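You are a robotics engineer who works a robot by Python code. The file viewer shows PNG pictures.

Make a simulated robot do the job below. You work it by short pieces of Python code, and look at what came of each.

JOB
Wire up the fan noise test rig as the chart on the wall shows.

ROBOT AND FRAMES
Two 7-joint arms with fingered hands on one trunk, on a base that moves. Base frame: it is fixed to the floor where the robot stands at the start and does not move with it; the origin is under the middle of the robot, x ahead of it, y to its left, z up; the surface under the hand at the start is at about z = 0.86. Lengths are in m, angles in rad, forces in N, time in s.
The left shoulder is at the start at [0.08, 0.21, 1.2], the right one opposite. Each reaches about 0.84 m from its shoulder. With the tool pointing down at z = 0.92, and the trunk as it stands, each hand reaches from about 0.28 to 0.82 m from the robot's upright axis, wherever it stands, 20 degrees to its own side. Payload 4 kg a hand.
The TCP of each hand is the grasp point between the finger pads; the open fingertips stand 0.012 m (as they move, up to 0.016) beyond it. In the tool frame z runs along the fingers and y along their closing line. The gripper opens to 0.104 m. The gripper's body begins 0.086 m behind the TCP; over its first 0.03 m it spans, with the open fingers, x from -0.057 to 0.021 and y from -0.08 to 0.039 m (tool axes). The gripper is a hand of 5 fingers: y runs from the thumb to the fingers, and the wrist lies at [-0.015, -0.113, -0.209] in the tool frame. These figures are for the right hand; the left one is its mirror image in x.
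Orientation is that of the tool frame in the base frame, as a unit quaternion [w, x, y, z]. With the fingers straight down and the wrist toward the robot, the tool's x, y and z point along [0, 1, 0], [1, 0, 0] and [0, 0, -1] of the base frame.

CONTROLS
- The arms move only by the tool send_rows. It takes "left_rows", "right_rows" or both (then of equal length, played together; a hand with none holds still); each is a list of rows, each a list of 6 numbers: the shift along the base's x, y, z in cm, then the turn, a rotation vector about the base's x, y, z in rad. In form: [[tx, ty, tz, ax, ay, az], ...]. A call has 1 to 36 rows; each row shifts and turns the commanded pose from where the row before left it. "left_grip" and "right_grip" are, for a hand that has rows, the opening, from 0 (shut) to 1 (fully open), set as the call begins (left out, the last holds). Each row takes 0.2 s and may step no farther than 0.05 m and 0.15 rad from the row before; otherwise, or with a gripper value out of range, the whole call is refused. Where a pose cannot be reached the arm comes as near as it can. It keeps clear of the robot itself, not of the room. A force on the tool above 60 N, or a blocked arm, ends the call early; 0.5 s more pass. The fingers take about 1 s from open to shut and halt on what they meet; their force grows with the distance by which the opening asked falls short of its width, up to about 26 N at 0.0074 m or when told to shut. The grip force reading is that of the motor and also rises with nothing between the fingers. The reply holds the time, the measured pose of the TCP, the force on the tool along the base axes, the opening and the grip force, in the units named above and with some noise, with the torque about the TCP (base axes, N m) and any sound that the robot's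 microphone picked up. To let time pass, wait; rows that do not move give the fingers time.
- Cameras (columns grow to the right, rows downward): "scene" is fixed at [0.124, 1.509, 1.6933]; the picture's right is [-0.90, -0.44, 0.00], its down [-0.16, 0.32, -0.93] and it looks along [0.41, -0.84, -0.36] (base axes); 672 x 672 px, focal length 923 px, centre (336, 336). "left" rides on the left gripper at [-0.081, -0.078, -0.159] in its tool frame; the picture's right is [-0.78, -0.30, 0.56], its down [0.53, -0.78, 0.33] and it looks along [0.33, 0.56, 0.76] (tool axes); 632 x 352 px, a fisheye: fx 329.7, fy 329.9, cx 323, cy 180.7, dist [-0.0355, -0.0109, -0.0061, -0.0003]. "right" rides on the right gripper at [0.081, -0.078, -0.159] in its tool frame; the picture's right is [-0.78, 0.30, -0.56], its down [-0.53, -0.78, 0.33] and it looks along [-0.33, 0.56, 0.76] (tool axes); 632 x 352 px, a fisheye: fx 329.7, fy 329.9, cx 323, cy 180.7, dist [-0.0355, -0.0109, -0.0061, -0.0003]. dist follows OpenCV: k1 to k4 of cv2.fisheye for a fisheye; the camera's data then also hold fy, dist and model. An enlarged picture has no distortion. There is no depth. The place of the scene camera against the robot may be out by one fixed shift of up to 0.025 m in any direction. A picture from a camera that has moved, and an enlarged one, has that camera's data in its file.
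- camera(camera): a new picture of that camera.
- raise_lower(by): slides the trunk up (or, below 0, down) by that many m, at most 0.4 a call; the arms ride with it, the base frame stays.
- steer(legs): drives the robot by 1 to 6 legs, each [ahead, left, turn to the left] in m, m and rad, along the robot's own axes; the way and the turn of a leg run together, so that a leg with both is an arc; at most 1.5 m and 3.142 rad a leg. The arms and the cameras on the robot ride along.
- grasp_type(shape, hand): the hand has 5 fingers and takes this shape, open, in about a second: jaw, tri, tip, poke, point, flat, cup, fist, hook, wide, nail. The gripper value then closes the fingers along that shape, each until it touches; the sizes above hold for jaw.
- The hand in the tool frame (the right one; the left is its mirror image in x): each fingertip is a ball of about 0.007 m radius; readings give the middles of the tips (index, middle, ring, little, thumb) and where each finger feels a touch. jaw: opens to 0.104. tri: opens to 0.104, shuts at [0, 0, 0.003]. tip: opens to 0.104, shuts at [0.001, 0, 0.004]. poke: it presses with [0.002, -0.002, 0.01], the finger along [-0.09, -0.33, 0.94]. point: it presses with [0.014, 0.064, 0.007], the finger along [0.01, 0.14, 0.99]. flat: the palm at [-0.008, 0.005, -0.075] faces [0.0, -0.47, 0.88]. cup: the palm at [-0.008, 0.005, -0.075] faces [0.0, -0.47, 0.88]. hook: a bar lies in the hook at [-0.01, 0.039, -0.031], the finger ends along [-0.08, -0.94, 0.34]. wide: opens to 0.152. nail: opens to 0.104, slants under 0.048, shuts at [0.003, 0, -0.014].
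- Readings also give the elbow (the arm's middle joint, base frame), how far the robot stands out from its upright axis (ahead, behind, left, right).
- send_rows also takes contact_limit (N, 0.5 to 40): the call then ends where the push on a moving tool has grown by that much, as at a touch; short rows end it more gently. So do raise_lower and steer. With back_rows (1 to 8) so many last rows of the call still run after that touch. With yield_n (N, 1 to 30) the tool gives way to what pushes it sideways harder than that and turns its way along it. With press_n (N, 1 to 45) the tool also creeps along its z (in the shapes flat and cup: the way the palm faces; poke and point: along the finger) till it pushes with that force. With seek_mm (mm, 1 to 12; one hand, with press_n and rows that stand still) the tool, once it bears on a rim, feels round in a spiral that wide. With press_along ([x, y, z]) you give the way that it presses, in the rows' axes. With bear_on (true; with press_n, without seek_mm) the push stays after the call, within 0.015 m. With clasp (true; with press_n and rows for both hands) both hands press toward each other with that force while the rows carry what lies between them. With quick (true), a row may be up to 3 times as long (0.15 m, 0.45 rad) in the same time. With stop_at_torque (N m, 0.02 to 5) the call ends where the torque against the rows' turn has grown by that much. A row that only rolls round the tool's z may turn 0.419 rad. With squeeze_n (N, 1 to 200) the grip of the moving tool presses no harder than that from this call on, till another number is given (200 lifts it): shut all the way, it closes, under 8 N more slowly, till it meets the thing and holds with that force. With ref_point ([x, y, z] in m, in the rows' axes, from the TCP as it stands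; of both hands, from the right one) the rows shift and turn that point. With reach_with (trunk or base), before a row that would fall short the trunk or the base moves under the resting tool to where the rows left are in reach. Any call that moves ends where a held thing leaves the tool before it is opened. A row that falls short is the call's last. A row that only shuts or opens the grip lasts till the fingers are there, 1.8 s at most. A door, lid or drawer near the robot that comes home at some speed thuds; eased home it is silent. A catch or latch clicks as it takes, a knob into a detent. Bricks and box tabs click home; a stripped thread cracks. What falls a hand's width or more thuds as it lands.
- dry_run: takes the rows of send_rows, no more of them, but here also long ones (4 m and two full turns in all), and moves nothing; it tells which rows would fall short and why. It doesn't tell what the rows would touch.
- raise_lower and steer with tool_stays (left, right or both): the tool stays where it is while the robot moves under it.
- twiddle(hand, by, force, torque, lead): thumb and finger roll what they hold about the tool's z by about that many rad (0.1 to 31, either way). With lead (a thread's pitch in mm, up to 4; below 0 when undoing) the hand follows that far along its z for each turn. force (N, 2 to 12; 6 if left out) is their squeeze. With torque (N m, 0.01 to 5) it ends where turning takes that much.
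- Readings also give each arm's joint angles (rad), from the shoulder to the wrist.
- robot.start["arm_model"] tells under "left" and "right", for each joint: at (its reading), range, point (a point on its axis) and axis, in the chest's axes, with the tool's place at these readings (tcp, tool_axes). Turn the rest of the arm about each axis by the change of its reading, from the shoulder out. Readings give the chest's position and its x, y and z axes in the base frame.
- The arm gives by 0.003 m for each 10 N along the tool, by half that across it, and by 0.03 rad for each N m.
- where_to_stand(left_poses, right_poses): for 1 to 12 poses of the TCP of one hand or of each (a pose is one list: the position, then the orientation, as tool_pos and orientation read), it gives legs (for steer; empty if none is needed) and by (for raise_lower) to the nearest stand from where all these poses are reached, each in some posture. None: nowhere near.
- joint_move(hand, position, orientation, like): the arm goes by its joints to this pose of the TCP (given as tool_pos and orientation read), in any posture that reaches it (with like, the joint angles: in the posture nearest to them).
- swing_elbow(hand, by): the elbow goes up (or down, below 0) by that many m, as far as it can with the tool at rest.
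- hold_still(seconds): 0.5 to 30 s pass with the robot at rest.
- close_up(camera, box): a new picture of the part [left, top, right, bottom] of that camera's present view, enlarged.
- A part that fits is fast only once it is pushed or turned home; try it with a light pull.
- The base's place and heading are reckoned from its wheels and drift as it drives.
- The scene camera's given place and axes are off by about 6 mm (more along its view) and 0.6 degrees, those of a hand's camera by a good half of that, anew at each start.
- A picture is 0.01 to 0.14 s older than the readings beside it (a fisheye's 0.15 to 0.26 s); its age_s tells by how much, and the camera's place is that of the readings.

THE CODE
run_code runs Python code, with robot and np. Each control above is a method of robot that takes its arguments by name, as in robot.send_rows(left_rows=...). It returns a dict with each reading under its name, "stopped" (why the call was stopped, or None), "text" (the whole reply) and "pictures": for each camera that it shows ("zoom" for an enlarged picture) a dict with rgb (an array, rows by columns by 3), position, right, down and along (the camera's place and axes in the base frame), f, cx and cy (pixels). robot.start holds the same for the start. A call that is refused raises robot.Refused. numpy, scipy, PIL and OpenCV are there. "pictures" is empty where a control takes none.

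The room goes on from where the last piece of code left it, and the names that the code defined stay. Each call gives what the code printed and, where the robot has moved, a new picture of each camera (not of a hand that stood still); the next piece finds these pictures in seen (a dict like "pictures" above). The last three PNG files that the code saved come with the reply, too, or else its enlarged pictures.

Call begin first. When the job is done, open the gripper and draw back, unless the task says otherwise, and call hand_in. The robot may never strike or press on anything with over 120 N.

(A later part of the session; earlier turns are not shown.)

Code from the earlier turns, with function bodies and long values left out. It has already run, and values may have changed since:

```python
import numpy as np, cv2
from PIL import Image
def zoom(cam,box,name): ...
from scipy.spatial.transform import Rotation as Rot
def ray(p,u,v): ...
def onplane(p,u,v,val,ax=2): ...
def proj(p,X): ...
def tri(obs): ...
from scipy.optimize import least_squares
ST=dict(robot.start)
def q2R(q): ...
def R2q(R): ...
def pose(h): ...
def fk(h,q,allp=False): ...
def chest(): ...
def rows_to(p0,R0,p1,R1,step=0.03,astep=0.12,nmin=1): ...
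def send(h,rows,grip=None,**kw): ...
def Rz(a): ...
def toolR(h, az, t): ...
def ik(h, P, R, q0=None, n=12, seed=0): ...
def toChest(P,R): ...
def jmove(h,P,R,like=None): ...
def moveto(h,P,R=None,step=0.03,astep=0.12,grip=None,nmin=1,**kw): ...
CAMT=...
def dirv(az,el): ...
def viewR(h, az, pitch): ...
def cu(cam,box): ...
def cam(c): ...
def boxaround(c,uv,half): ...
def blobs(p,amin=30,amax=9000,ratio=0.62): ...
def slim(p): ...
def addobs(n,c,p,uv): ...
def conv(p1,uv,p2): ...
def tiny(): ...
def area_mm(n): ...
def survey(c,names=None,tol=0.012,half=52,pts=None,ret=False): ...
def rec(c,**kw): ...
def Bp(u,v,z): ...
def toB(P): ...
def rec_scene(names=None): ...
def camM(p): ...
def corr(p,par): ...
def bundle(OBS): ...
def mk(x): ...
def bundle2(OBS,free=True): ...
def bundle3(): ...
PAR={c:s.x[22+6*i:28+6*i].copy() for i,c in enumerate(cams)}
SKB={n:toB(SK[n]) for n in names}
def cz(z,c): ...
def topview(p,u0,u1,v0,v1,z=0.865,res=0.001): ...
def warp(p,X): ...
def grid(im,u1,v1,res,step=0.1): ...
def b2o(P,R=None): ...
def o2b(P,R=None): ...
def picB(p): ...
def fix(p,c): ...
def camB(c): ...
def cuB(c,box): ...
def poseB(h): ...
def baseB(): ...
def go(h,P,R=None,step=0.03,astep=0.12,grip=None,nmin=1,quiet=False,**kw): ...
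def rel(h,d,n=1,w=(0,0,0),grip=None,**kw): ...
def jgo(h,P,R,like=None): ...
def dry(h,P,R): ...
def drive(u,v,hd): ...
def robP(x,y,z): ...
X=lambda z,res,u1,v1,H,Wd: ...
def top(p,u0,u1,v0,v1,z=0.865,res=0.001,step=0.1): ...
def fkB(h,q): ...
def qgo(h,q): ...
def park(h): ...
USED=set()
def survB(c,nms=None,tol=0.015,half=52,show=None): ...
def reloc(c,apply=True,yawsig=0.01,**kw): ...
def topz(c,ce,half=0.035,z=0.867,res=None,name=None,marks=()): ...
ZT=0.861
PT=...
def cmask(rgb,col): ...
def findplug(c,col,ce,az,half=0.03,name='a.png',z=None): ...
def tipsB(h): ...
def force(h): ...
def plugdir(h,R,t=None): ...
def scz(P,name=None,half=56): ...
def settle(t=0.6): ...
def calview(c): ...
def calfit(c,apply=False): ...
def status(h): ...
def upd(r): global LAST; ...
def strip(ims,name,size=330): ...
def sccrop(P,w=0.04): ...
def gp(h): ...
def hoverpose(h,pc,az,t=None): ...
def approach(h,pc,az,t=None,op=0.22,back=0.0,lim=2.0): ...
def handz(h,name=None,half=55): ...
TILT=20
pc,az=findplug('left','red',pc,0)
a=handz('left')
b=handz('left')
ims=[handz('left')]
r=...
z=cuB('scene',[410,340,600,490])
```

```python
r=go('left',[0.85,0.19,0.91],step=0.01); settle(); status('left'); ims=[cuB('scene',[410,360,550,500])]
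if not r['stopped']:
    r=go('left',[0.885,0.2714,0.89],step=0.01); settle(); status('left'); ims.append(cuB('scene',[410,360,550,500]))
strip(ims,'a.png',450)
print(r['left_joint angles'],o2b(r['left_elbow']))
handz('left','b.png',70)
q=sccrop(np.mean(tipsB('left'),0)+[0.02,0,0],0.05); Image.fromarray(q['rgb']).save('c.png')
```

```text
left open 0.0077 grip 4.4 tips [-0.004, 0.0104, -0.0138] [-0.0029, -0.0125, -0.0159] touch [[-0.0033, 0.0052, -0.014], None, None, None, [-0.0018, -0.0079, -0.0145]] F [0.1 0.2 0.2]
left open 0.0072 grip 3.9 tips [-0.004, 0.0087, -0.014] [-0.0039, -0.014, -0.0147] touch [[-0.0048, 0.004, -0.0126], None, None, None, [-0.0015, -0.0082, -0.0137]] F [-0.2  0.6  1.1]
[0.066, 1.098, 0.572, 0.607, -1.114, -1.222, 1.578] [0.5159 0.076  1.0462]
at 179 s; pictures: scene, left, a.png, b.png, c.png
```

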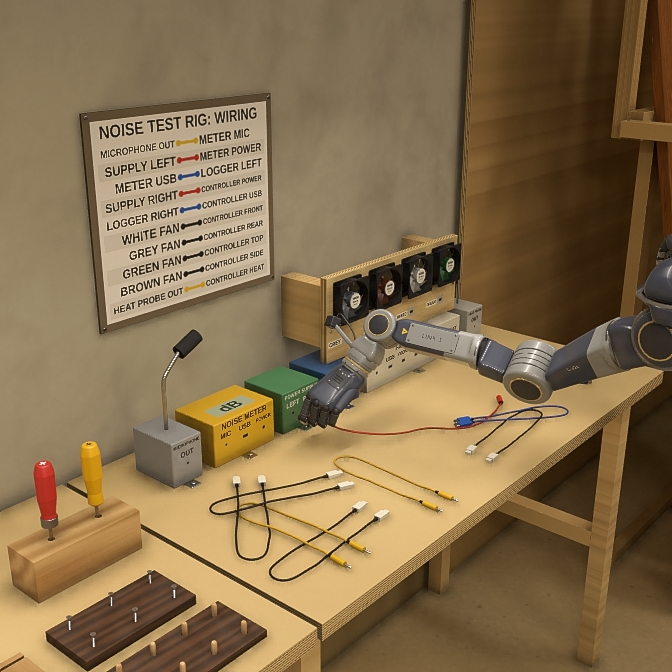

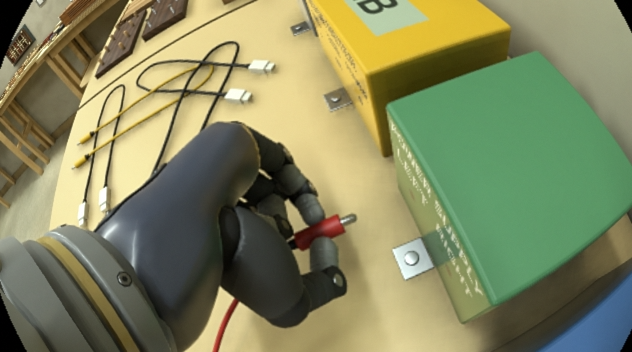

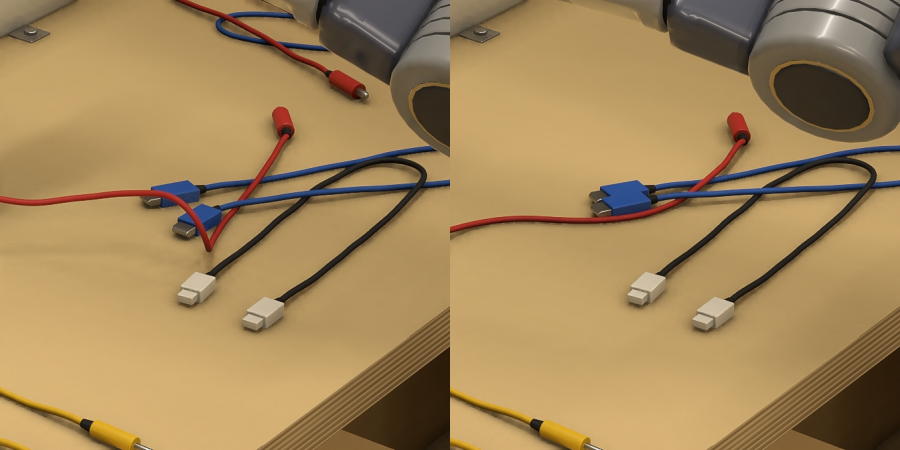

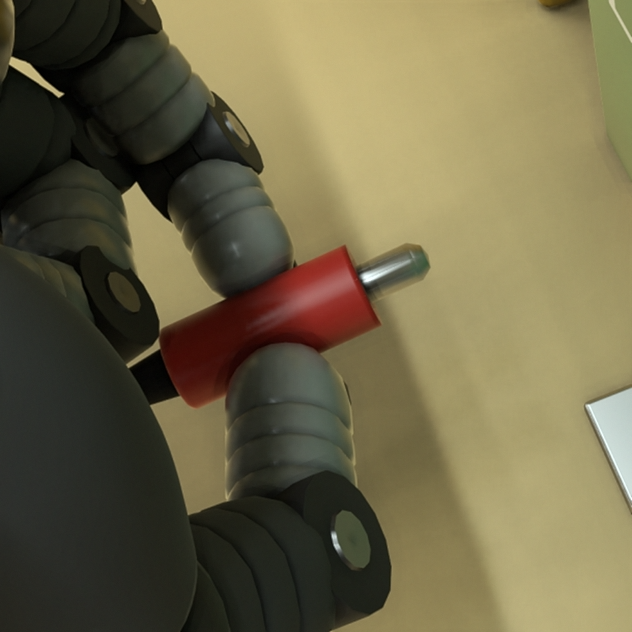

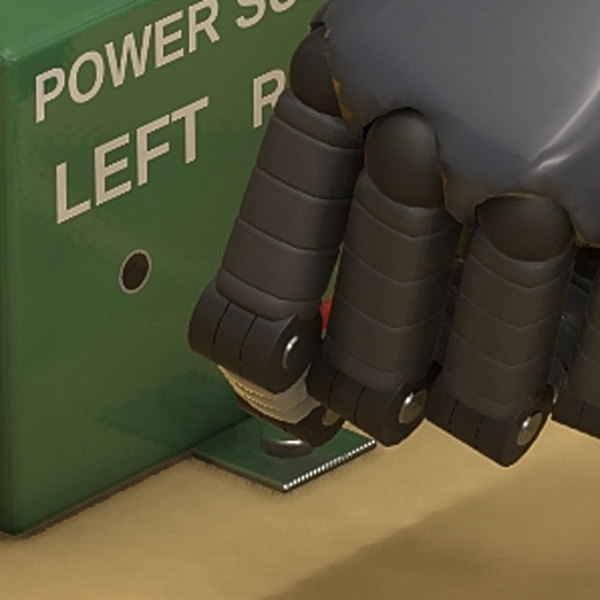

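```python
from scipy.ndimage import map_coordinates
def mountT(c):
    A_=CAMT[c]; q=dict(position=A_['p0'],right=A_['M0'][:,0],down=A_['M0'][:,1],along=A_['M0'][:,2]); return corr(q,PAR[c])
def inTool(z,c):
    q=dict(z); q.update(mountT(c)); return q
def toolFromCam(z,c):
    m=mountT(c); R=camM(z)@camM(m).T; return z['position']-R@m['position'],R
def projN(p,X):
    c=(X-p['position'])@camM(p); return np.c_[p['cx']+p['f']*c[:,0]/c[:,2],p['cy']+p['f']*c[:,1]/c[:,2]]
def model_edges(T,eye):
    # points and tangents (plug frame: x forward, origin at the body's front face) of edges seen from eye
    P=[];D=[];K=[]
    def seg(a,b,k,m=0.0008):
        a=np.array(a,float);b=np.array(b,float);l=np.linalg.norm(b-a); n=max(2,int(l/0.0007))
        if l<2.5*m: m=0.2*l
        for s_ in np.linspace(m/l,1-m/l,n): P.append(a+(b-a)*s_);D.append((b-a)/l);K.append(k)
    ch=T.get('ch',0.001)
    for k,(x0,x1,w,h) in enumerate([(-T['L'],0,T['w'],T['h']),(0,T['pin'],T['pw'],T['ph'])]):
        if T['rnd']:
            r=w/2; d=np.hypot(eye[1],eye[2]); a0=np.arctan2(eye[2],eye[1]); da=np.arccos(r/d); xe=x1-(ch if k else 0)
            for a in (a0+da,a0-da): seg([x0,r*np.cos(a),r*np.sin(a)],[xe,r*np.cos(a),r*np.sin(a)],k)
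            for x,sg in ((x0,-1),(x1,1)):
                if k==1 and sg==-1: continue
                rr=r-(ch if k else 0); full=(eye[0]-x)*sg>0
                arcs=np.linspace(a0+np.pi-da*0.8,a0+np.pi+da*0.8,int(rr/0.00025)) if full else np.linspace(a0-da*0.85,a0+da*0.85,int(rr/0.00025))
                for a in arcs: P.append([x,rr*np.cos(a),rr*np.sin(a)]);D.append([0,-np.sin(a),np.cos(a)]);K.append(k)
                if full and k==0 and abs(eye[0]-x)>0.03:
                    for a in np.linspace(a0-da*0.8,a0+da*0.8,int(rr/0.0004)): P.append([x,rr*np.cos(a),rr*np.sin(a)]);D.append([0,-np.sin(a),np.cos(a)]);K.append(k)
        else:
            lo=np.array([x0,-w/2,-h/2]);hi=np.array([x1,w/2,h/2]); vis=lambda ax,s_:(eye[ax]>hi[ax]) if s_ else (eye[ax]<lo[ax])
            for ax in range(3):
                a1,a2=[i for i in range(3) if i!=ax]
                for s1 in (0,1):
                    for s2 in (0,1):
                        if not(vis(a1,s1) or vis(a2,s2)): continue
                        if k==1 and a1==0 and s1==0: continue
                        a=lo.copy(); a[a1]=(hi if s1 else lo)[a1]; a[a2]=(hi if s2 else lo)[a2]; b=a.copy(); b[ax]=hi[ax]
                        if k==1 and T.get('taper'):
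                            if ax==0: b[0]-=T['taper']
                            else: continue
                        seg(a,b,k)
            if k==1 and T.get('taper'): seg([x1,-w*0.25,0],[x1,w*0.25,0],k)
    P=np.array(P,float);D=np.array(D,float);K=np.array(K); keep=np.ones(len(P),bool)
    for t in np.linspace(0.0004,0.02,40):
        Q=P+t*(eye-P)/np.linalg.norm(eye-P,axis=1)[:,None]
        for kk,(x0,x1,w,h) in enumerate([(-T['L'],0,T['w'],T['h']),(0,T['pin'],T['pw'],T['ph'])]):
            ins=(Q[:,0]>x0)&(Q[:,0]<x1)&((np.hypot(Q[:,1],Q[:,2])<w/2+0.0002) if T['rnd'] else ((np.abs(Q[:,1])<w/2+0.0002)&(np.abs(Q[:,2])<h/2+0.0002)))
            keep&=~(ins&(K!=kk))
    return P[keep],D[keep],K[keep]
def gradimg(z):
    a=cv2.cvtColor(z['rgb'],cv2.COLOR_RGB2LAB).astype(np.float32); a[...,1:]*=1.6; a=cv2.GaussianBlur(a,(0,0),1.1)
    return cv2.Sobel(a,cv2.CV_32F,1,0,ksize=3)/8,cv2.Sobel(a,cv2.CV_32F,0,1,ksize=3)/8
def edgeprof(G,uv,nn,Rr):
    ts=np.arange(-Rr,Rr+0.01,0.5); xs=uv[:,0,None]+nn[:,0,None]*ts-0.5; ys=uv[:,1,None]+nn[:,1,None]*ts-0.5
    gx=cv2.remap(G[0],xs.astype(np.float32),ys.astype(np.float32),cv2.INTER_LINEAR); gy=cv2.remap(G[1],xs.astype(np.float32),ys.astype(np.float32),cv2.INTER_LINEAR)
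    return ts,np.linalg.norm(gx*nn[:,0,None,None]+gy*nn[:,1,None,None],axis=2)
def fitplug(zs,T,p0,R0,prior=(0.004,0.003,0.002,0.08,0.15,0.2),occ=None,search=True,freedims=False):
    # returns front-face centre and rotation in the frame of the pictures
    Gs=[gradimg(z) for z in zs]; T=dict(T); dk=['L','w','h','pin','pw','ph']
    def PR(x): return p0+R0@x[:3],R0@Rot.from_rotvec(x[3:6]).as_matrix()
    def pts(x,z,T):
        p,R=PR(x); P,D,K=model_edges(T,R.T@(z['position']-p)); uv=projN(z,p+P@R.T); t=projN(z,p+(P+1e-4*D)@R.T)-uv; t/=np.linalg.norm(t,axis=1)[:,None]+1e-12
        m=np.ones(len(P),bool)
        if occ is not None:
            for (c_,r_) in occ:
                cu_=proj(z,c_); m&=np.linalg.norm(uv-cu_,axis=1)>r_*z['f']/((c_-z['position'])@z['along'])
        return P[m],uv[m],np.c_[-t[m,1],t[m,0]],K[m]
    x=np.zeros(6)
    if search:
        z=zs[0];P,uv,nn,K=pts(x,z,T); best=(-1,x); G=[cv2.GaussianBlur(g,(0,0),2.0) for g in Gs[0]]
        for ya in np.radians(np.arange(-15,15.1,2.5)):
            for dx in np.arange(-0.006,0.0061,0.0005):
                for dy in np.arange(-0.004,0.0041,0.0005):
                    xx=np.array([dx,dy+ya*T['L']/2,0,0,0,ya]); p,R=PR(xx); u=projN(z,p+P@R.T).astype(int).clip(0,z['rgb'].shape[0]-1)
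                    g=np.linalg.norm(G[0][u[:,1],u[:,0]]*nn[:,:1]+G[1][u[:,1],u[:,0]]*nn[:,1:],axis=1); sc=np.minimum(g,6).mean()
                    if sc>best[0]: best=(sc,xx)
        x=best[1]
    for Rr in (9,6,4,3,3):
        data=[]
        for z,G in zip(zs,Gs):
            P,uv,nn,K=pts(x,z,T); ts,g=edgeprof(G,uv,nn,Rr); i=(g*np.exp(-0.5*(ts/Rr)**2)).argmax(1); gm=g[np.arange(len(i)),i]; ok=(gm>1.5)&(i>0)&(i<len(ts)-1)
            data.append((z,P[ok],(uv+nn*ts[i][:,None])[ok],nn[ok],K[ok]))
        T0=dict(T)
        def f(y):
            p,R=PR(y); out=[]
            for z,P,q,nn,K in data:
                if freedims:
                    sc=1+y[6:]; sc[2]=sc[1] if T['rnd'] else sc[2]; sc[5]=sc[4] if T['rnd'] else sc[5]; P=P*np.where(K[:,None]==0,sc[:3],sc[3:])
                out.append(((projN(z,p+P@R.T)-q)*nn).sum(1)/1.0)
            r=np.concatenate(out); r=np.sign(r)*np.sqrt(2*np.log1p(r*r/2))*0.6
            return np.r_[r,y[:6]/np.array(prior),y[6:]/0.1]
        s_=least_squares(f,np.r_[x,np.zeros(6 if freedims else 0)],x_scale=np.r_[[0.001]*3,[0.02]*(9 if freedims else 3)]); x=s_.x[:6]
        if freedims:
            sc=1+s_.x[6:]
            if T['rnd']: sc[2]=sc[1]; sc[5]=sc[4]
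            for k,v in zip(dk,sc): T[k]*=v
    p,R=PR(x); ims=[]
    for z in zs:
        im=z['rgb'].copy(); P,uv,nn,K=pts(x,z,T)
        for u in uv: cv2.circle(im,(int(u[0]),int(u[1])),1,(0,255,0),-1)
        ims.append(im)
    nres=len(s_.fun)-len(s_.x); sd=np.sqrt(np.diag(np.linalg.inv(s_.jac.T@s_.jac)))[:6]
    return p,R,ims,dict(x=x,sd=sd,n=nres,inl=float((np.abs(s_.fun[:nres])<0.6).mean()),T=T)
def Rplug(az,pitch=0): return Rz(np.radians(az))@Rot.from_rotvec([0,-np.radians(pitch),0]).as_matrix()
def occl(h):
    ft=np.array(ST[h+'_fingertips']); return [(ft[4],0.0072),(ft[0],0.0062)]
def inhand(h,col,back=0.0,z=None,show='a.png',init=None,**kw):
    z=z or handz(h); zt=inTool(z,h); T=PT[col]; Rt=toolR(h,0,TILT); R0=Rt.T
    ft=np.array(ST[h+'_fingertips']); mid=(ft[0]+ft[4])/2
    p0=mid+R0@np.array([T['L']/2+back,0,-(0.0075-T['h']/2)])
    if init is not None: p0,R0=init
    p,R,ims,info=fitplug([zt],T,p0,R0,occ=occl(h),**kw)
    d=Rt@R[:,0]; up=Rt@R[:,2]
    print('inhand: front rel. pinch (fwd,left,up) mm',(Rt@(p-gp(h))*1000).round(1),'yaw %.1f pitch %.1f roll %.1f'%(np.degrees(np.arctan2(d[1],d[0])),np.degrees(np.arcsin(d[2])),np.degrees(np.arcsin((Rt@R[:,1])[2]))),'sd',(info['sd'][:3]*1000).round(2),np.degrees(info['sd'][3:]).round(1),'n',info['n'],'inl %.2f'%info['inl'])
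    if show: Image.fromarray(ims[0][100:530,100:530]).save(show)
    return p,R
PT['red'].update(pin=0.0095,ch=0.0012)
# dimensions from the picture in which the plug lay level on the bench
p,R,ims,info=fitplug([a],PT['red'],np.array([pc[0],pc[1],0.867])+0.014*dirv(az,0),Rplug(az),prior=(0.004,0.004,0.0001,0.01,0.1,0.2),freedims=True); print(p,info)
Image.fromarray(ims[0]).save('b.png')
inhand('left','red',back=0.002,z=b,show=None)
inhand('left','red',back=0.002)
```

```text
[ 0.7446 -0.0759  0.867 ] {'x': array([-0.0016, -0.    ,  0.    ,  0.    ,  0.0299, -0.0162]), 'sd': array([0.0001, 0.0001, 0.0001, 0.01  , 0.0246, 0.0114]), 'n': 133, 'inl': 0.9699248120300752, 'T': {'L': np.float64(0.028125499201436036), 'w': np.float64(0.01219055967709045), 'h': np.float64(0.01219055967709045), 'pin': np.float64(0.009358228967783745), 'pw': np.float64(0.00532812161333684), 'ph': np.float64(0.00532812161333684), 'rnd': True, 'ch': 0.0012}}
inhand: front rel. pinch (fwd,left,up) mm [12.7  0.5 -1.5] yaw -2.8 pitch -1.5 roll 0.0 sd [0.06 0.14 0.29] [4.6 0.8 0.4] n 109 inl 0.93
inhand: front rel. pinch (fwd,left,up) mm [13.   1.  -2.3] yaw 2.2 pitch -0.1 roll 3.3 sd [0.06 0.17 0.35] [2.5 0.9 0.4] n 110 inl 0.90
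at 179 s; pictures: b.png, a.png
```

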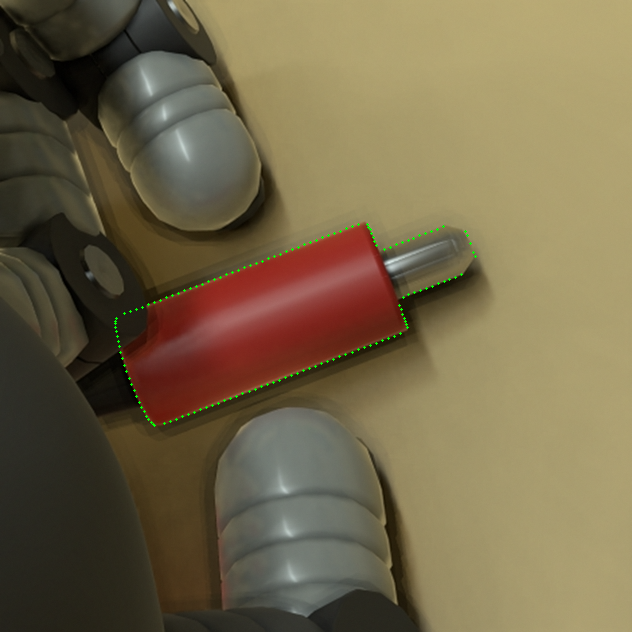

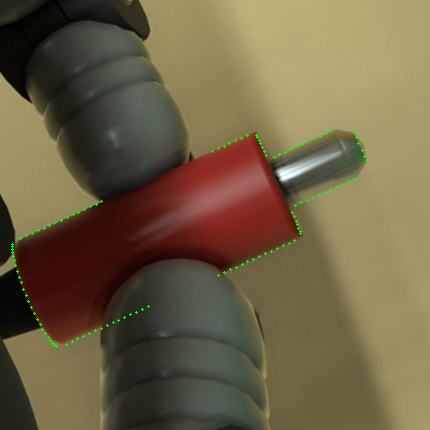

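```python
import inspect
_fit0=fitplug
def inhand(h,col,z=None,show='a.png',init=None,up0=None,quiet=False):
    z=z or handz(h); zt=inTool(z,h); T=dict(PT[col]); Rt=toolR(h,0,TILT); R0=Rt.T
    if up0 is None: up0=UP0[col]
    p0=gp(h)+R0@np.array([T['L']/2,0,up0])
    if init is not None: p0,R0=init
    p,R,ims,info=fitplug([zt],T,p0,R0,occ=occl(h))
    # slide along the line of sight so that the axis has the known height at the pinch
    e=zt['position']; ax=Rt@R[:,0]; f=lambda k:(lambda q:q[2]-q[0]*ax[2]/ax[0])(Rt@(e+k*(p-e)-gp(h)))
    k=1+(up0-f(1))/(f(2)-f(1)); raw=f(1); k=1+(k-1)*0.75; p=e+k*(p-e)
    d=Rt@R[:,0]
    if not quiet: print('inhand: front (fwd,left,up) mm',(Rt@(p-gp(h))*1000).round(1),'raw up %.1f yaw %.1f pitch %.1f roll %.1f'%(raw*1000,np.degrees(np.arctan2(d[1],d[0])),np.degrees(np.arcsin(d[2])),np.degrees(np.arcsin((Rt@R[:,1])[2]))),'n',info['n'],'inl %.2f'%info['inl'])
    if show: Image.fromarray(ims[0][100:530,100:530]).save(show)
    global IH,IHIM; IH=(p,R); IHIM=ims[0][100:530,100:530]
    return p,R
UP0=dict(red=-0.0011,yellow=-0.0022,blue=-0.003,white=-0.0028)
def alignedR(h,col,ih,roll=0.0):
    # tool orientation that makes the plug point along +u
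    p,R=ih
    if PT[col]['rnd']:
        Rn=toolR(h,0,TILT); d=Rn@R[:,0]; w=np.cross(d,[1,0,0]); Rn=Rot.from_rotvec(w/max(np.linalg.norm(w),1e-9)*np.arcsin(np.linalg.norm(w))).as_matrix()@Rn
        return Rot.from_rotvec([np.radians(roll),0,0]).as_matrix()@Rn
    return R.T
def truepose(h,tol=0.008,nms=None):
    # tool pose in the bench frame from the sockets in view (orientation from the readings)
    f=survB(h,tol=tol,nms=nms); L=camB(h); p,R=toolFromCam(L,h)
    if not f: print('truepose: no socket seen'); return p,R
    def res(x):
        out=[]
        for n,(z,uv,a) in f.items():
            Xp=SKB[n]-x-(L['position']-z['position']); out+=list((proj(z,Xp)-uv)/z['f']*((Xp-z['position'])@z['along'])/0.0003)
        return np.array(out+list(x/np.array([0.003,0.003,0.0008])))
    s=least_squares(res,np.zeros(3),loss='soft_l1',x_scale=0.001)
    print('truepose',list(f),'shift mm',(s.x*1000).round(1),'vs tcp reading',((p+s.x-poseB(h)[0])*1000).round(1),'maxres',round(np.abs(s.fun[:-3]).max()*0.3,2))
    return p+s.x,R
def tipof(col,p,R,ih): return p+R@(ih[0]+ih[1][:,0]*PT[col]['pin'])
def lineup(h,col,sk,gap,roll=0.0,**kw):
    Rn=alignedR(h,col,IH,roll); P=SKB[sk]-[gap,0,0]-tipof(col,np.zeros(3),Rn,IH); return go(h,P,Rn,**kw)
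inhand('left','red'); lineup('left','red','sL',0.07,step=0.012); settle(0.8); inhand('left','red')
p,R=truepose('left'); print('tip-socket mm',(tipof('red',p,R,IH)-SKB['sL'])*1000, 'axis',R@IH[1][:,0])
```

```text
inhand: front (fwd,left,up) mm [13.   0.6 -1.4] raw up -2.2 yaw 2.2 pitch -0.1 roll 3.0 n 110 inl 0.90
inhand: front (fwd,left,up) mm [12.8  0.1 -0.3] raw up -3.0 yaw -1.1 pitch 5.5 roll -3.1 n 111 inl 0.95
truepose ['mUSB', 'mPOW'] shift mm [-2.5 -3.  -0.4] vs tcp reading [-1.  -2.3  0.7] maxres 0.08
tip-socket mm [-72.3022  -3.692    2.6885] axis [ 0.9938 -0.0536  0.0971]
at 181 s; pictures: scene, left, a.png
```

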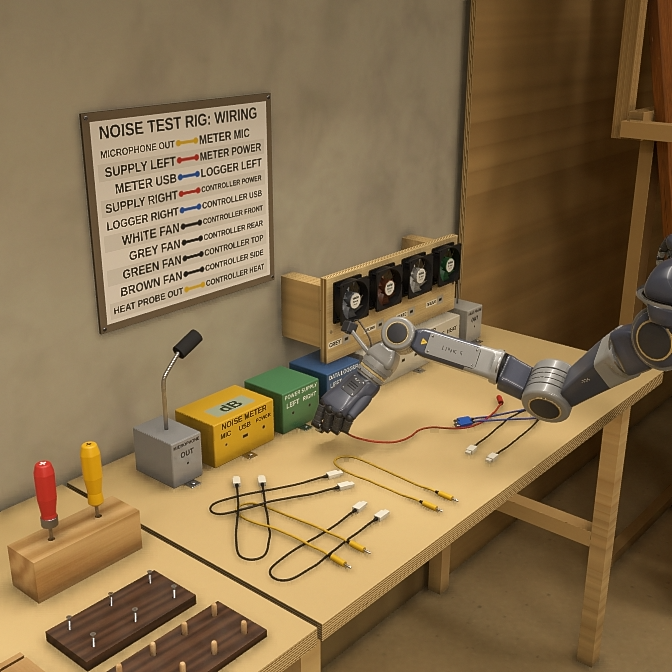

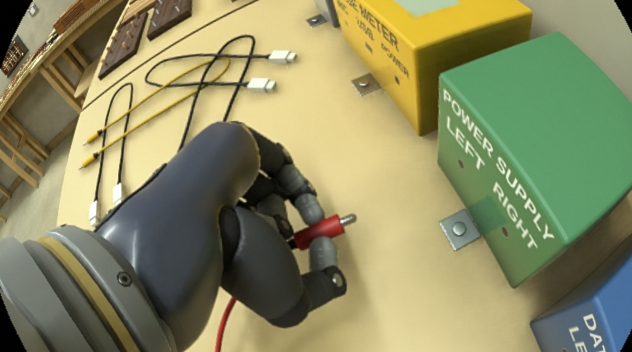

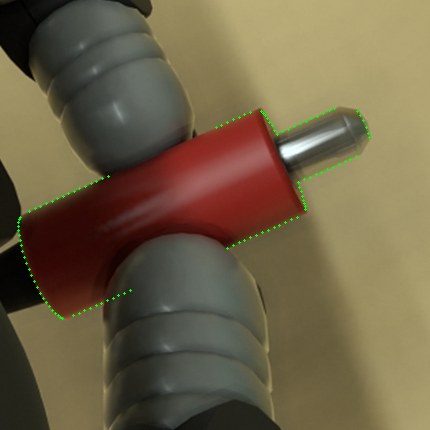

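```python
P0,R0_=poseB('left')
r=go('left',[0.83,0.27,0.895],toolR('left',55,TILT),step=0.012,astep=0.08); settle(0.8); status('left'); print(r['left_joint angles'])
inhand('left','red')
zh=handz('left'); p,R=toolFromCam(zh,'left'); tip=tipof('red',p,R,IH)
q=sccrop(tip,0.03); im=q['rgb'].copy()
for X in [tip,p+R@IH[0],p+R@gp('left')]:
    u=proj(q,X); cv2.circle(im,(int(u[0]),int(u[1])),3,(0,255,0),-1)
Image.fromarray(im).save('b.png')
```

```text
go: off by [ 0.0016  0.0013 -0.0013] 0.219
left open 0.0075 grip 4.4 tips [-0.004, 0.0087, -0.014] [-0.0022, -0.0132, -0.0158] touch [[-0.0032, 0.0032, -0.0139], None, None, None, [-0.0015, -0.0069, -0.0137]] F [ 1.1 -0.4  0.4]
[0.173, 1.368, 0.6, 0.021, -1.286, -1.621, 2.468]
inhand: front (fwd,left,up) mm [12.7 -0.3 -0.4] raw up -3.0 yaw -3.8 pitch 5.3 roll 2.1 n 123 inl 0.93
at 185 s; pictures: scene, left, a.png, b.png
```

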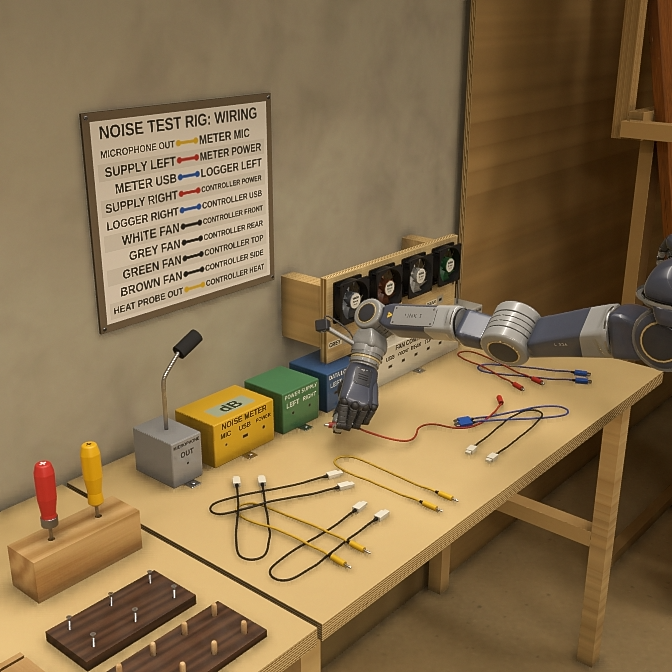

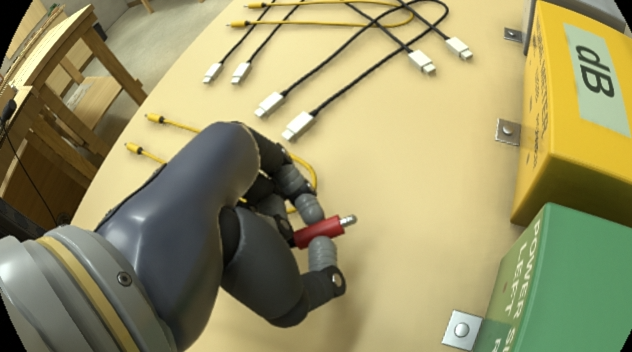

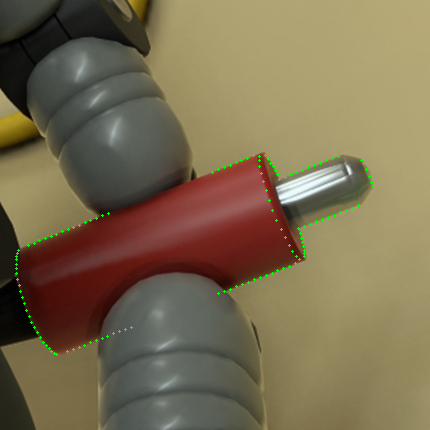

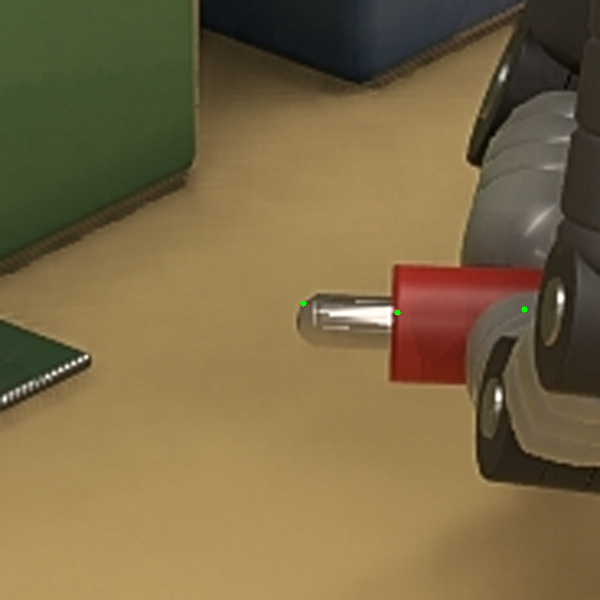

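```python
def sceneInTool(q,p,R):
    s_=dict(q); s_['position']=R.T@(q['position']-p); s_['right'],s_['down'],s_['along']=(R.T@camM(q)).T; return s_
def report(h,p,R,tag=''):
    Rt=toolR(h,0,TILT); d=Rt@R[:,0]
    print(tag,'front (fwd,left,up) mm',(Rt@(p-gp(h))*1000).round(1),'yaw %.1f pitch %.1f roll %.1f'%(np.degrees(np.arctan2(d[1],d[0])),np.degrees(np.arcsin(d[2])),np.degrees(np.arcsin((Rt@R[:,1])[2]))))
qs=sceneInTool(q,p,R); zt=inTool(zh,'left')
Rt=toolR('left',0,TILT)
p2,R2,ims,info=fitplug([zt,qs],PT['red'],gp('left')+Rt.T@np.array([0.0127,0,-0.0015]),Rt.T@Rplug(-2,1),occ=occl('left'),search=False); report('left',p2,R2,'two views'); print(info['inl'])
strip(ims,'a.png',500)
def blobs(p,amin=30,amax=9000,ratio=0.62):
    a=cv2.cvtColor(cv2.GaussianBlur(p['rgb'],(0,0),1.0),cv2.COLOR_RGB2LAB); bg=cv2.medianBlur(a,75).astype(np.float32); a=a.astype(np.float32)
    d=a-bg; dark=np.clip(-d[...,0],0,None)/np.maximum(bg[...,0],30); ch=np.hypot(d[...,1],d[...,2])/np.maximum(np.hypot(bg[...,1]-128,bg[...,2]-128),18)
    m=((dark>0.36)|((ch>0.55)&(d[...,0]<0))).astype(np.uint8); m=cv2.morphologyEx(m,cv2.MORPH_OPEN,np.ones((3,3),np.uint8))
    n,lab,st,ce=cv2.connectedComponentsWithStats(m); out=[]
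    for i in range(1,n):
        A=st[i,4]
        if amin<A<amax:
            x,y,w,h=st[i,:4]; pts=np.argwhere(lab[y:y+h,x:x+w]==i)[:,::-1].astype(np.float32); sol=A/max(cv2.contourArea(cv2.convexHull(pts)),1)
            if sol>0.9: out.append((ce[i]+0.5,A))
    return out
IH=(p2,R2); lineup('left','red','sL',0.07,step=0.012); settle(0.8)
f=survB('left',nms=['sL','sR'],tol=0.008,show='b.png'); print({n:v[2] for n,v in f.items()})
p,R=truepose('left'); print('tip-socket mm',(tipof('red',p,R,IH)-SKB['sL'])*1000, 'axis',R@IH[1][:,0])
```

```text
two views front (fwd,left,up) mm [12.8  0.1 -1.4] yaw -2.8 pitch 3.2 roll 6.5
0.8070175438596491
{}
truepose ['mPOW'] shift mm [-1.8 -3.6 -0.2] vs tcp reading [-0.4 -1.3  0.2] maxres 0.04
tip-socket mm [-69.561   -2.1801   0.0453] axis [1.     0.0014 0.0014]
at 187 s; pictures: scene, left, a.png, b.png
```

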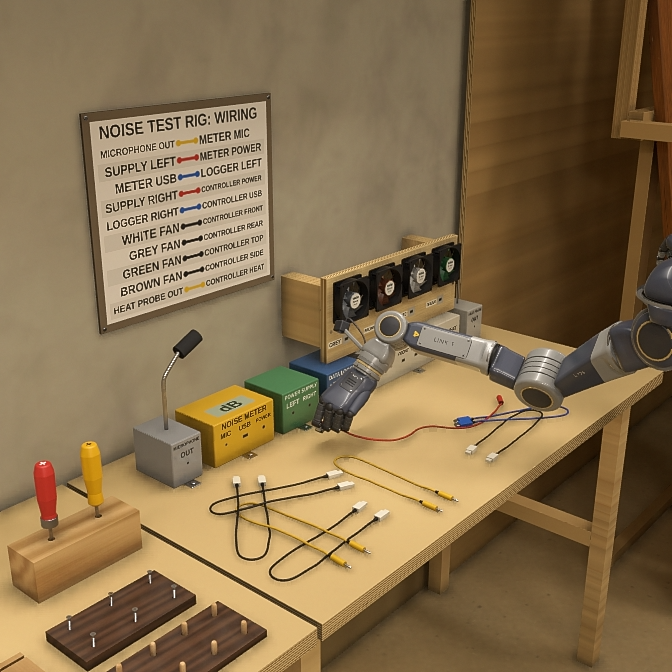

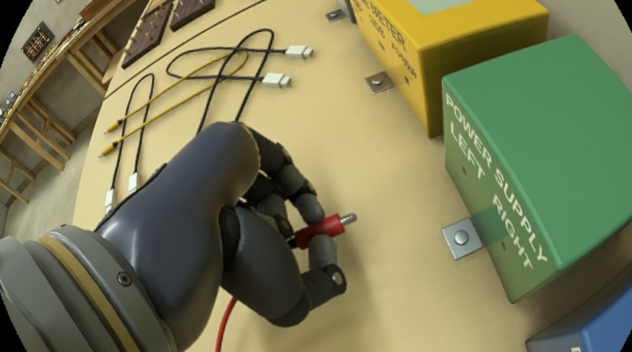

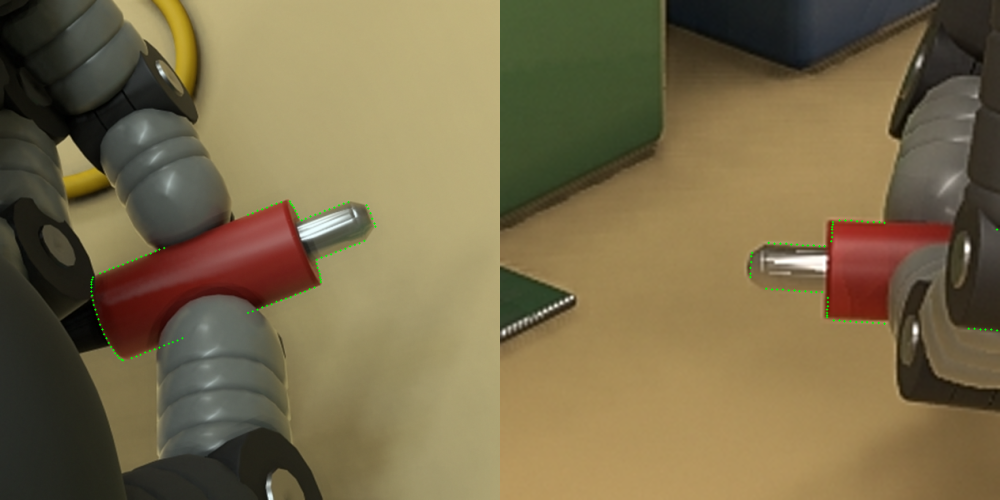

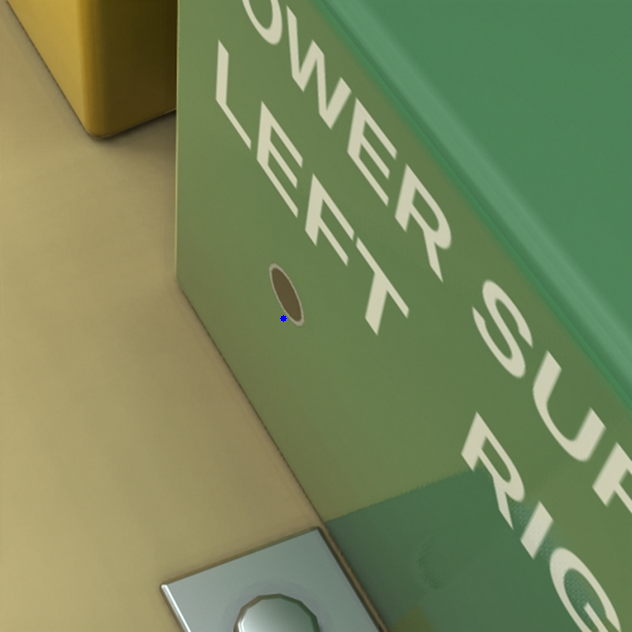

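```python
def faceview(z,n,half=0.012,res=0.00008):
    c=SKB[n]; zs=np.arange(c[2]+half,c[2]-half,-res); vs=np.arange(c[1]+half,c[1]-half,-res)
    Xg=np.dstack(np.broadcast_arrays(c[0],vs[None,:],zs[:,None])); return warp(z,Xg)
ims=[]
for n in ['mMIC','mUSB','mPOW','GREY','cFRONT']:
    z=scz(SKB[n]); im=faceview(z,n,res=0.0001).copy()
    for k in range(0,240,20): cv2.line(im,(k,0),(k,6),(255,255,255),1); cv2.line(im,(0,k),(6,k),(255,255,255),1)
    ims.append(im)
Image.fromarray(np.hstack(ims)).save('a.png')
```

```text
at 187 s; pictures: a.png
```

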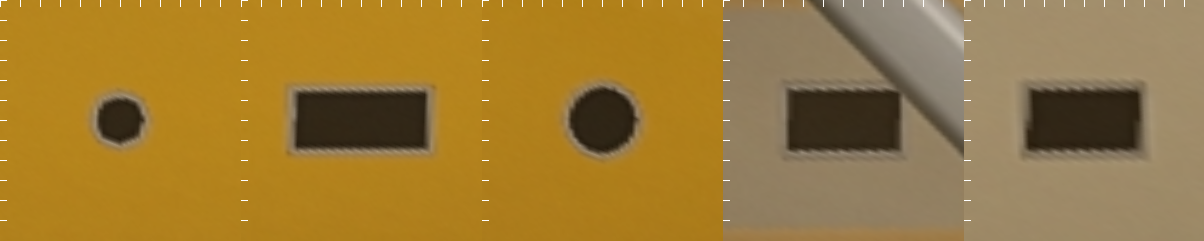

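```python
SKT={n:('yellow' if n in('mic','mMIC','cHEAT','probe') else 'red' if n in('mPOW','sL','sR','cPOW') else 'blue' if n in('mUSB','lL','lR','cUSB') else 'white') for n in SKB}
HOLE=dict(yellow=(0.0047,),red=(0.0068,),blue=(0.0133,0.0058),white=(0.0113,0.0063))
def outline(n):
    H=HOLE[SKT[n]]
    if len(H)==1:
        a=np.linspace(0,2*np.pi,40,endpoint=False); P=np.c_[0*a,np.cos(a),np.sin(a)]*H[0]/2; return P,P*1.02
    P=[];Q=[]
    for t in np.linspace(-0.85,0.85,14):
        for s_ in(-1,1): P.append([0,t*H[0]/2,s_*H[1]/2]);Q.append([0,t*H[0]/2,s_*(H[1]/2+1e-4)])
    for t in np.linspace(-0.8,0.8,7):
        for s_ in(-1,1): P.append([0,s_*H[0]/2,t*H[1]/2]);Q.append([0,s_*(H[0]/2+1e-4),t*H[1]/2])
    return np.array(P),np.array(Q)
def findsock(z,n,tol):
    P,Q=outline(n); c=SKB[n]; g=proj(z,c); uv=projN(z,c+P)
    T3=np.cross([1,0,0],Q-P); T3/=np.linalg.norm(T3,axis=1)[:,None]; t=projN(z,c+P+1e-4*T3)-uv; t/=np.linalg.norm(t,axis=1)[:,None]; nn=np.c_[-t[:,1],t[:,0]]
    nn*=np.sign(((uv-g)*nn).sum(1))[:,None]
    Lm=cv2.GaussianBlur(cv2.cvtColor(z['rgb'],cv2.COLOR_RGB2LAB)[...,0].astype(np.float32),(0,0),1.3)
    gx=cv2.Sobel(Lm,cv2.CV_32F,1,0)/8; gy=cv2.Sobel(Lm,cv2.CV_32F,0,1)/8
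    k=int(tol*z['f']/((c-z['position'])@z['along'])); ox,oy=np.meshgrid(np.arange(-k,k+1,dtype=np.float32),np.arange(-k,k+1,dtype=np.float32)); sc=np.zeros_like(ox)
    for u,m in zip(uv,nn):
        mx=ox+np.float32(u[0]-0.5); my=oy+np.float32(u[1]-0.5); a=cv2.remap(gx,mx,my,cv2.INTER_LINEAR); b=cv2.remap(gy,mx,my,cv2.INTER_LINEAR)
        sc+=(a*m[0]+b*m[1])/np.sqrt(a*a+b*b+4.0)
    sc=cv2.GaussianBlur(sc/len(uv),(0,0),0.8); i=np.unravel_index(sc.argmax(),sc.shape); w=np.clip(sc-(sc.max()-0.08),0,None)*(np.hypot(ox-ox[i],oy-oy[i])<6)
    return g+[(w*ox).sum()/w.sum(),(w*oy).sum()/w.sum()],float(sc.max())
def survB(c,nms=None,tol=0.012,half=52,show=None,smin=0.62):
    L=camB(c); found={}; todo=[]; W,H=(672,672) if c=='scene' else (632,352)
    for n in (nms or SKB):
        if n in USED: continue
        uv=proj(L,SKB[n]); d=SKB[n]-L['position']
        if d@L['along']>0.5*np.linalg.norm(d) and 25<uv[0]<W-25 and 16<uv[1]<H-16 and (c=='scene' or np.linalg.norm(d)<0.45) and d[0]/np.linalg.norm(d)>0.15: todo.append((n,uv))
    ims=[]
    while todo:
        c0=todo[0][1]; grp=[t for t in todo if np.abs(t[1]-c0).max()<1.3*half]
        u=np.array([t[1] for t in grp]); ce=(u.min(0)+u.max(0))/2
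        grp=[t for t in todo if np.abs(t[1]-ce).max()<0.68*half]
        if todo[0][0] not in [g[0] for g in grp]: grp=[todo[0]]; ce=c0
        z=cuB(c,boxaround(c,ce,half)); im=z['rgb'].copy()
        for n,_ in grp:
            uv,sc=findsock(z,n,tol)
            if sc>smin: found[n]=(slim(z),uv,sc); cv2.circle(im,(int(uv[0]),int(uv[1])),2,(255,0,0),-1)
        ims.append(im); gn=[g[0] for g in grp]; todo=[t for t in todo if t[0] not in gn]
    if show and ims: Image.fromarray(ims[0]).save(show)
    return found
f=survB('left',tol=0.008,smin=0); print({n:(round(v[2],2),((v[1]-proj(v[0],SKB[n]))/v[0]['f']*200).round(1)) for n,v in f.items()})
p,R=truepose('left'); e=tipof('red',p,R,IH)-SKB['sL']; print('tip-socket mm',e*1000)
tiny()
```

```text
{'mMIC': (0.86, array([ 0.3, -2. ])), 'mUSB': (0.94, array([ 0.3, -2.2])), 'mPOW': (0.96, array([ 0.3, -2.5])), 'sL': (0.9, array([ 0.4, -3. ])), 'sR': (0.91, array([ 0.8, -3.1]))}
truepose ['mMIC', 'mUSB', 'mPOW', 'sL', 'sR'] shift mm [-1.3 -1.8 -1.5] vs tcp reading [ 0.1  0.5 -1.1] maxres 0.2
tip-socket mm [-69.0684  -0.3846  -1.2169]
at 187 s; pictures: t.png
```

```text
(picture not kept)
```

```python
def tiperr(h,col,sk):
    p,R=poseB(h); return (tipof(col,p,R,IH)-SKB[sk])*1000
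rel('left',[-0.004-e[0],-e[1],-e[2]],n=8); settle(0.5); print(tiperr('left','red','sL'))
r=rel('left',[0.014,0,0],n=14,contact_limit=2.0); print(tiperr('left','red','sL'),force('left'),r.get('sound'),[k for k in r if 'sound' in k or 'heard' in k]); settle(0.5)
print(tiperr('left','red','sL'),force('left')); status('left')
handz('left','a.png',70); q=sccrop(SKB['sL'],0.04); Image.fromarray(q['rgb']).save('b.png')
```

```text
[-5.1227  1.0023  2.0624]
[-5.1227  1.0023  2.0624] [ 0.4835 -0.7045  1.    ] None []
[-5.1227  1.0023  2.0624] [ 0.   0.  -0.3]
left open 0.0072 grip 3.5 tips [-0.0038, 0.0098, -0.0127] [-0.0031, -0.013, -0.0142] touch [[-0.0037, 0.0045, -0.0122], None, None, None, [-0.0022, -0.0068, -0.0131]] F [ 0.   0.  -0.3]
at 191 s; pictures: scene, left, a.png, b.png
```

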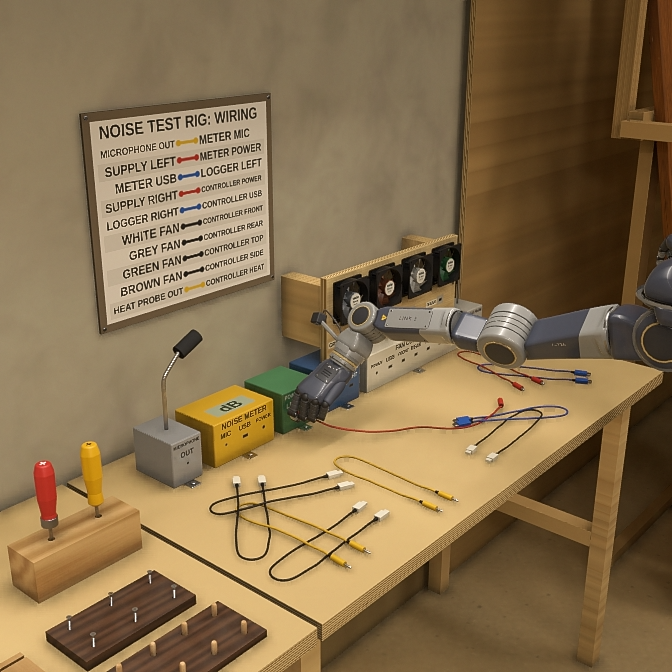

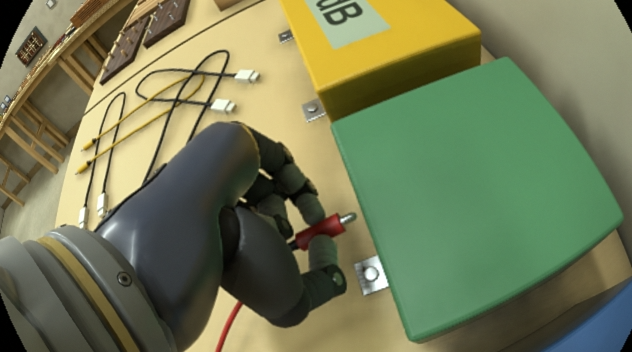

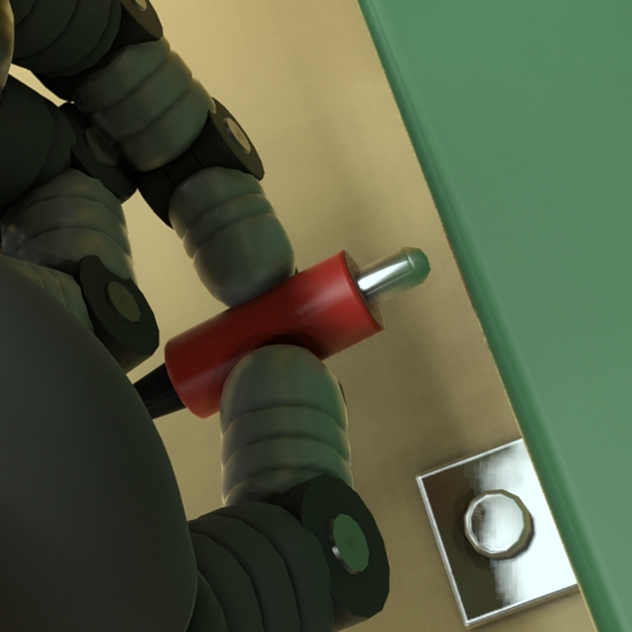

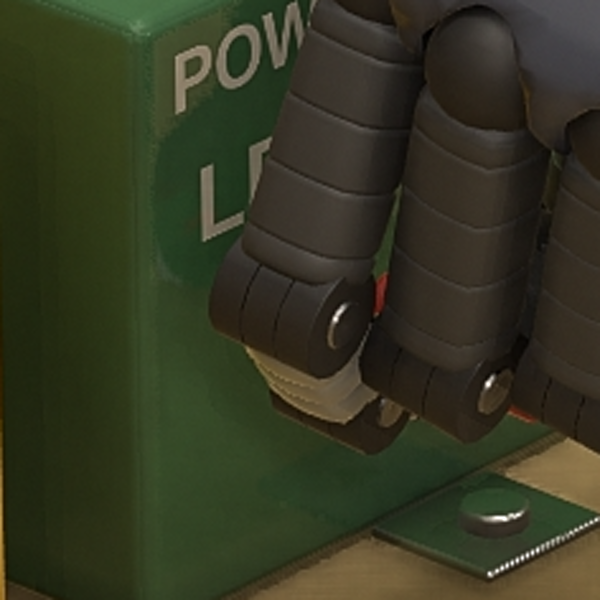

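```python
def drive(u,v,hd,stay=None,order='tr'):
    b=baseB(); legs=[]
    turn=[0.0,0.0,float(np.radians(hd-b[2]))] if abs(hd-b[2])>1 else None
    d=Rz(-np.radians(b[2] if order=='tr' else hd))@np.array([u-b[0],v-b[1],0]); tr=[float(d[0]),float(d[1]),0.0] if np.linalg.norm(d)>0.005 else None
    legs=[l for l in ([tr,turn] if order=='tr' else [turn,tr]) if l]
    r=upd(robot.steer(legs=legs,**({'tool_stays':stay} if stay else {})))
    print('base',baseB(),r['stopped']); return r
rel('left',[-0.07,0,0],n=7)
r=drive(0.16,0.04,-35,stay='left'); settle(); status('left'); print(r['left_joint angles'],poseB('left')[0],poseB('right')[0],o2b(r['left_elbow']))
reloc('left',tol=0.02); inhand('left','red')
```

```text
base [  0.161    0.0394 -35.5399] None
left open 0.0063 grip 3.9 tips [-0.0035, 0.0092, -0.0142] [-0.0018, -0.0126, -0.0146] touch [[-0.0032, 0.0041, -0.0124], None, None, None, [-0.0014, -0.0069, -0.013]] F [0.1 1.  0.1]
[0.079, 0.775, 0.801, 1.337, -1.136, -1.445, 1.372] [0.847  0.2665 0.8883] [ 0.3048 -0.5486  1.1038] [0.5119 0.0472 0.9767]
reloc ['mMIC', 'mUSB', 'mPOW', 'sL', 'sR'] du,dv mm [ 1.9 -3.2] yaw deg -0.33 dz 1.2 maxres mm 0.2
inhand: front (fwd,left,up) mm [13.1 -0.9 -0.3] raw up -4.2 yaw -2.5 pitch 6.9 roll -3.4 n 125 inl 0.85
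at 200 s; pictures: scene, right, left, a.png
```

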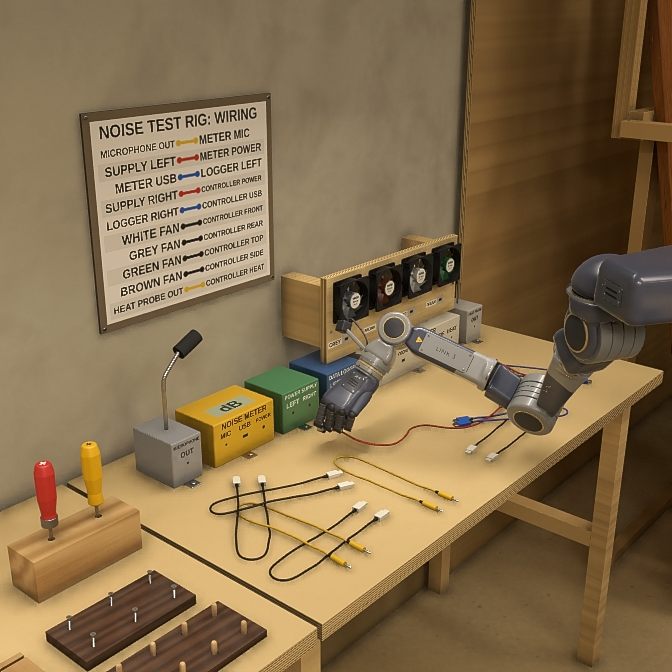

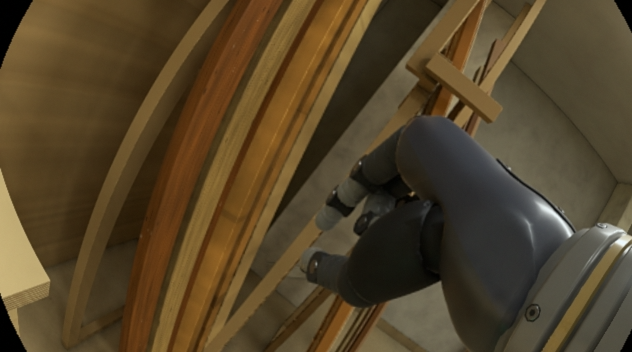

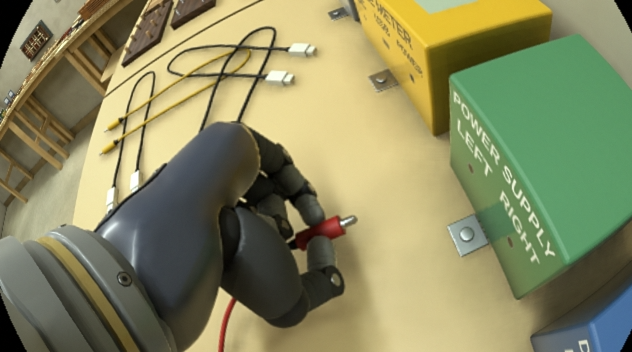

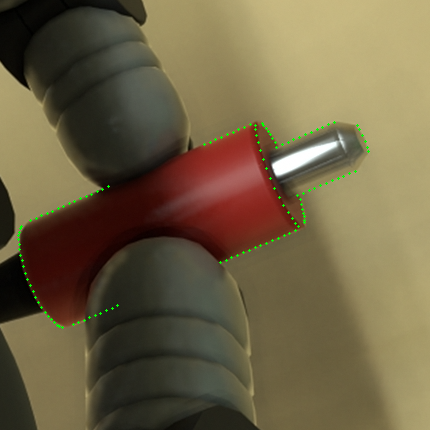

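```python
inhand('left','red',up0=-0.0035,show=None)
lineup('left','red','sL',0.065,step=0.02); settle(0.5); inhand('left','red',up0=-0.0035)
p,R=truepose('left'); e=tipof('red',p,R,IH)-SKB['sL']; print('tip-socket mm',e*1000)
rel('left',[-0.004-e[0],-e[1],-e[2]],n=5); print(tiperr('left','red','sL'))
r=rel('left',[0.014,0,0],n=14,contact_limit=2.0); print(tiperr('left','red','sL'),force('left'),[(k,v) for k,v in r.items() if 'sound' in k or 'heard' in k]); status('left')
handz('left','b.png',70)
```

```text
inhand: front (fwd,left,up) mm [12.9  0.  -2.1] raw up -4.4 yaw -2.5 pitch 6.9 roll -2.8 n 125 inl 0.79
inhand: front (fwd,left,up) mm [13.4  1.7 -2.9] raw up -5.0 yaw 4.2 pitch 4.1 roll 2.4 n 93 inl 0.75
truepose ['mPOW', 'sL', 'sR'] shift mm [ 0.3  1.5 -0.9] vs tcp reading [0.  1.3 0.2] maxres 0.21
tip-socket mm [-64.6443   4.156   -2.0186]
[-6.1338 -1.0379  1.9195]
STOPPED: stopped in row 7 (left hand): the force on the tool changed by as much as was asked; the commanded pose now lies on the row's line, as far along as the tool got
[ 0.1955 -0.7731  1.0195] [-0.5584  0.1678 -0.2   ] []
left open 0.006 grip 5.2 tips [-0.0035, 0.0092, -0.0142] [-0.0032, -0.0126, -0.0152] touch [[-0.0023, 0.0041, -0.0102], None, None, None, [-0.0011, -0.0075, -0.0109]] F [-0.6  0.2 -0.2]
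at 205 s; pictures: scene, left, a.png, b.png
```

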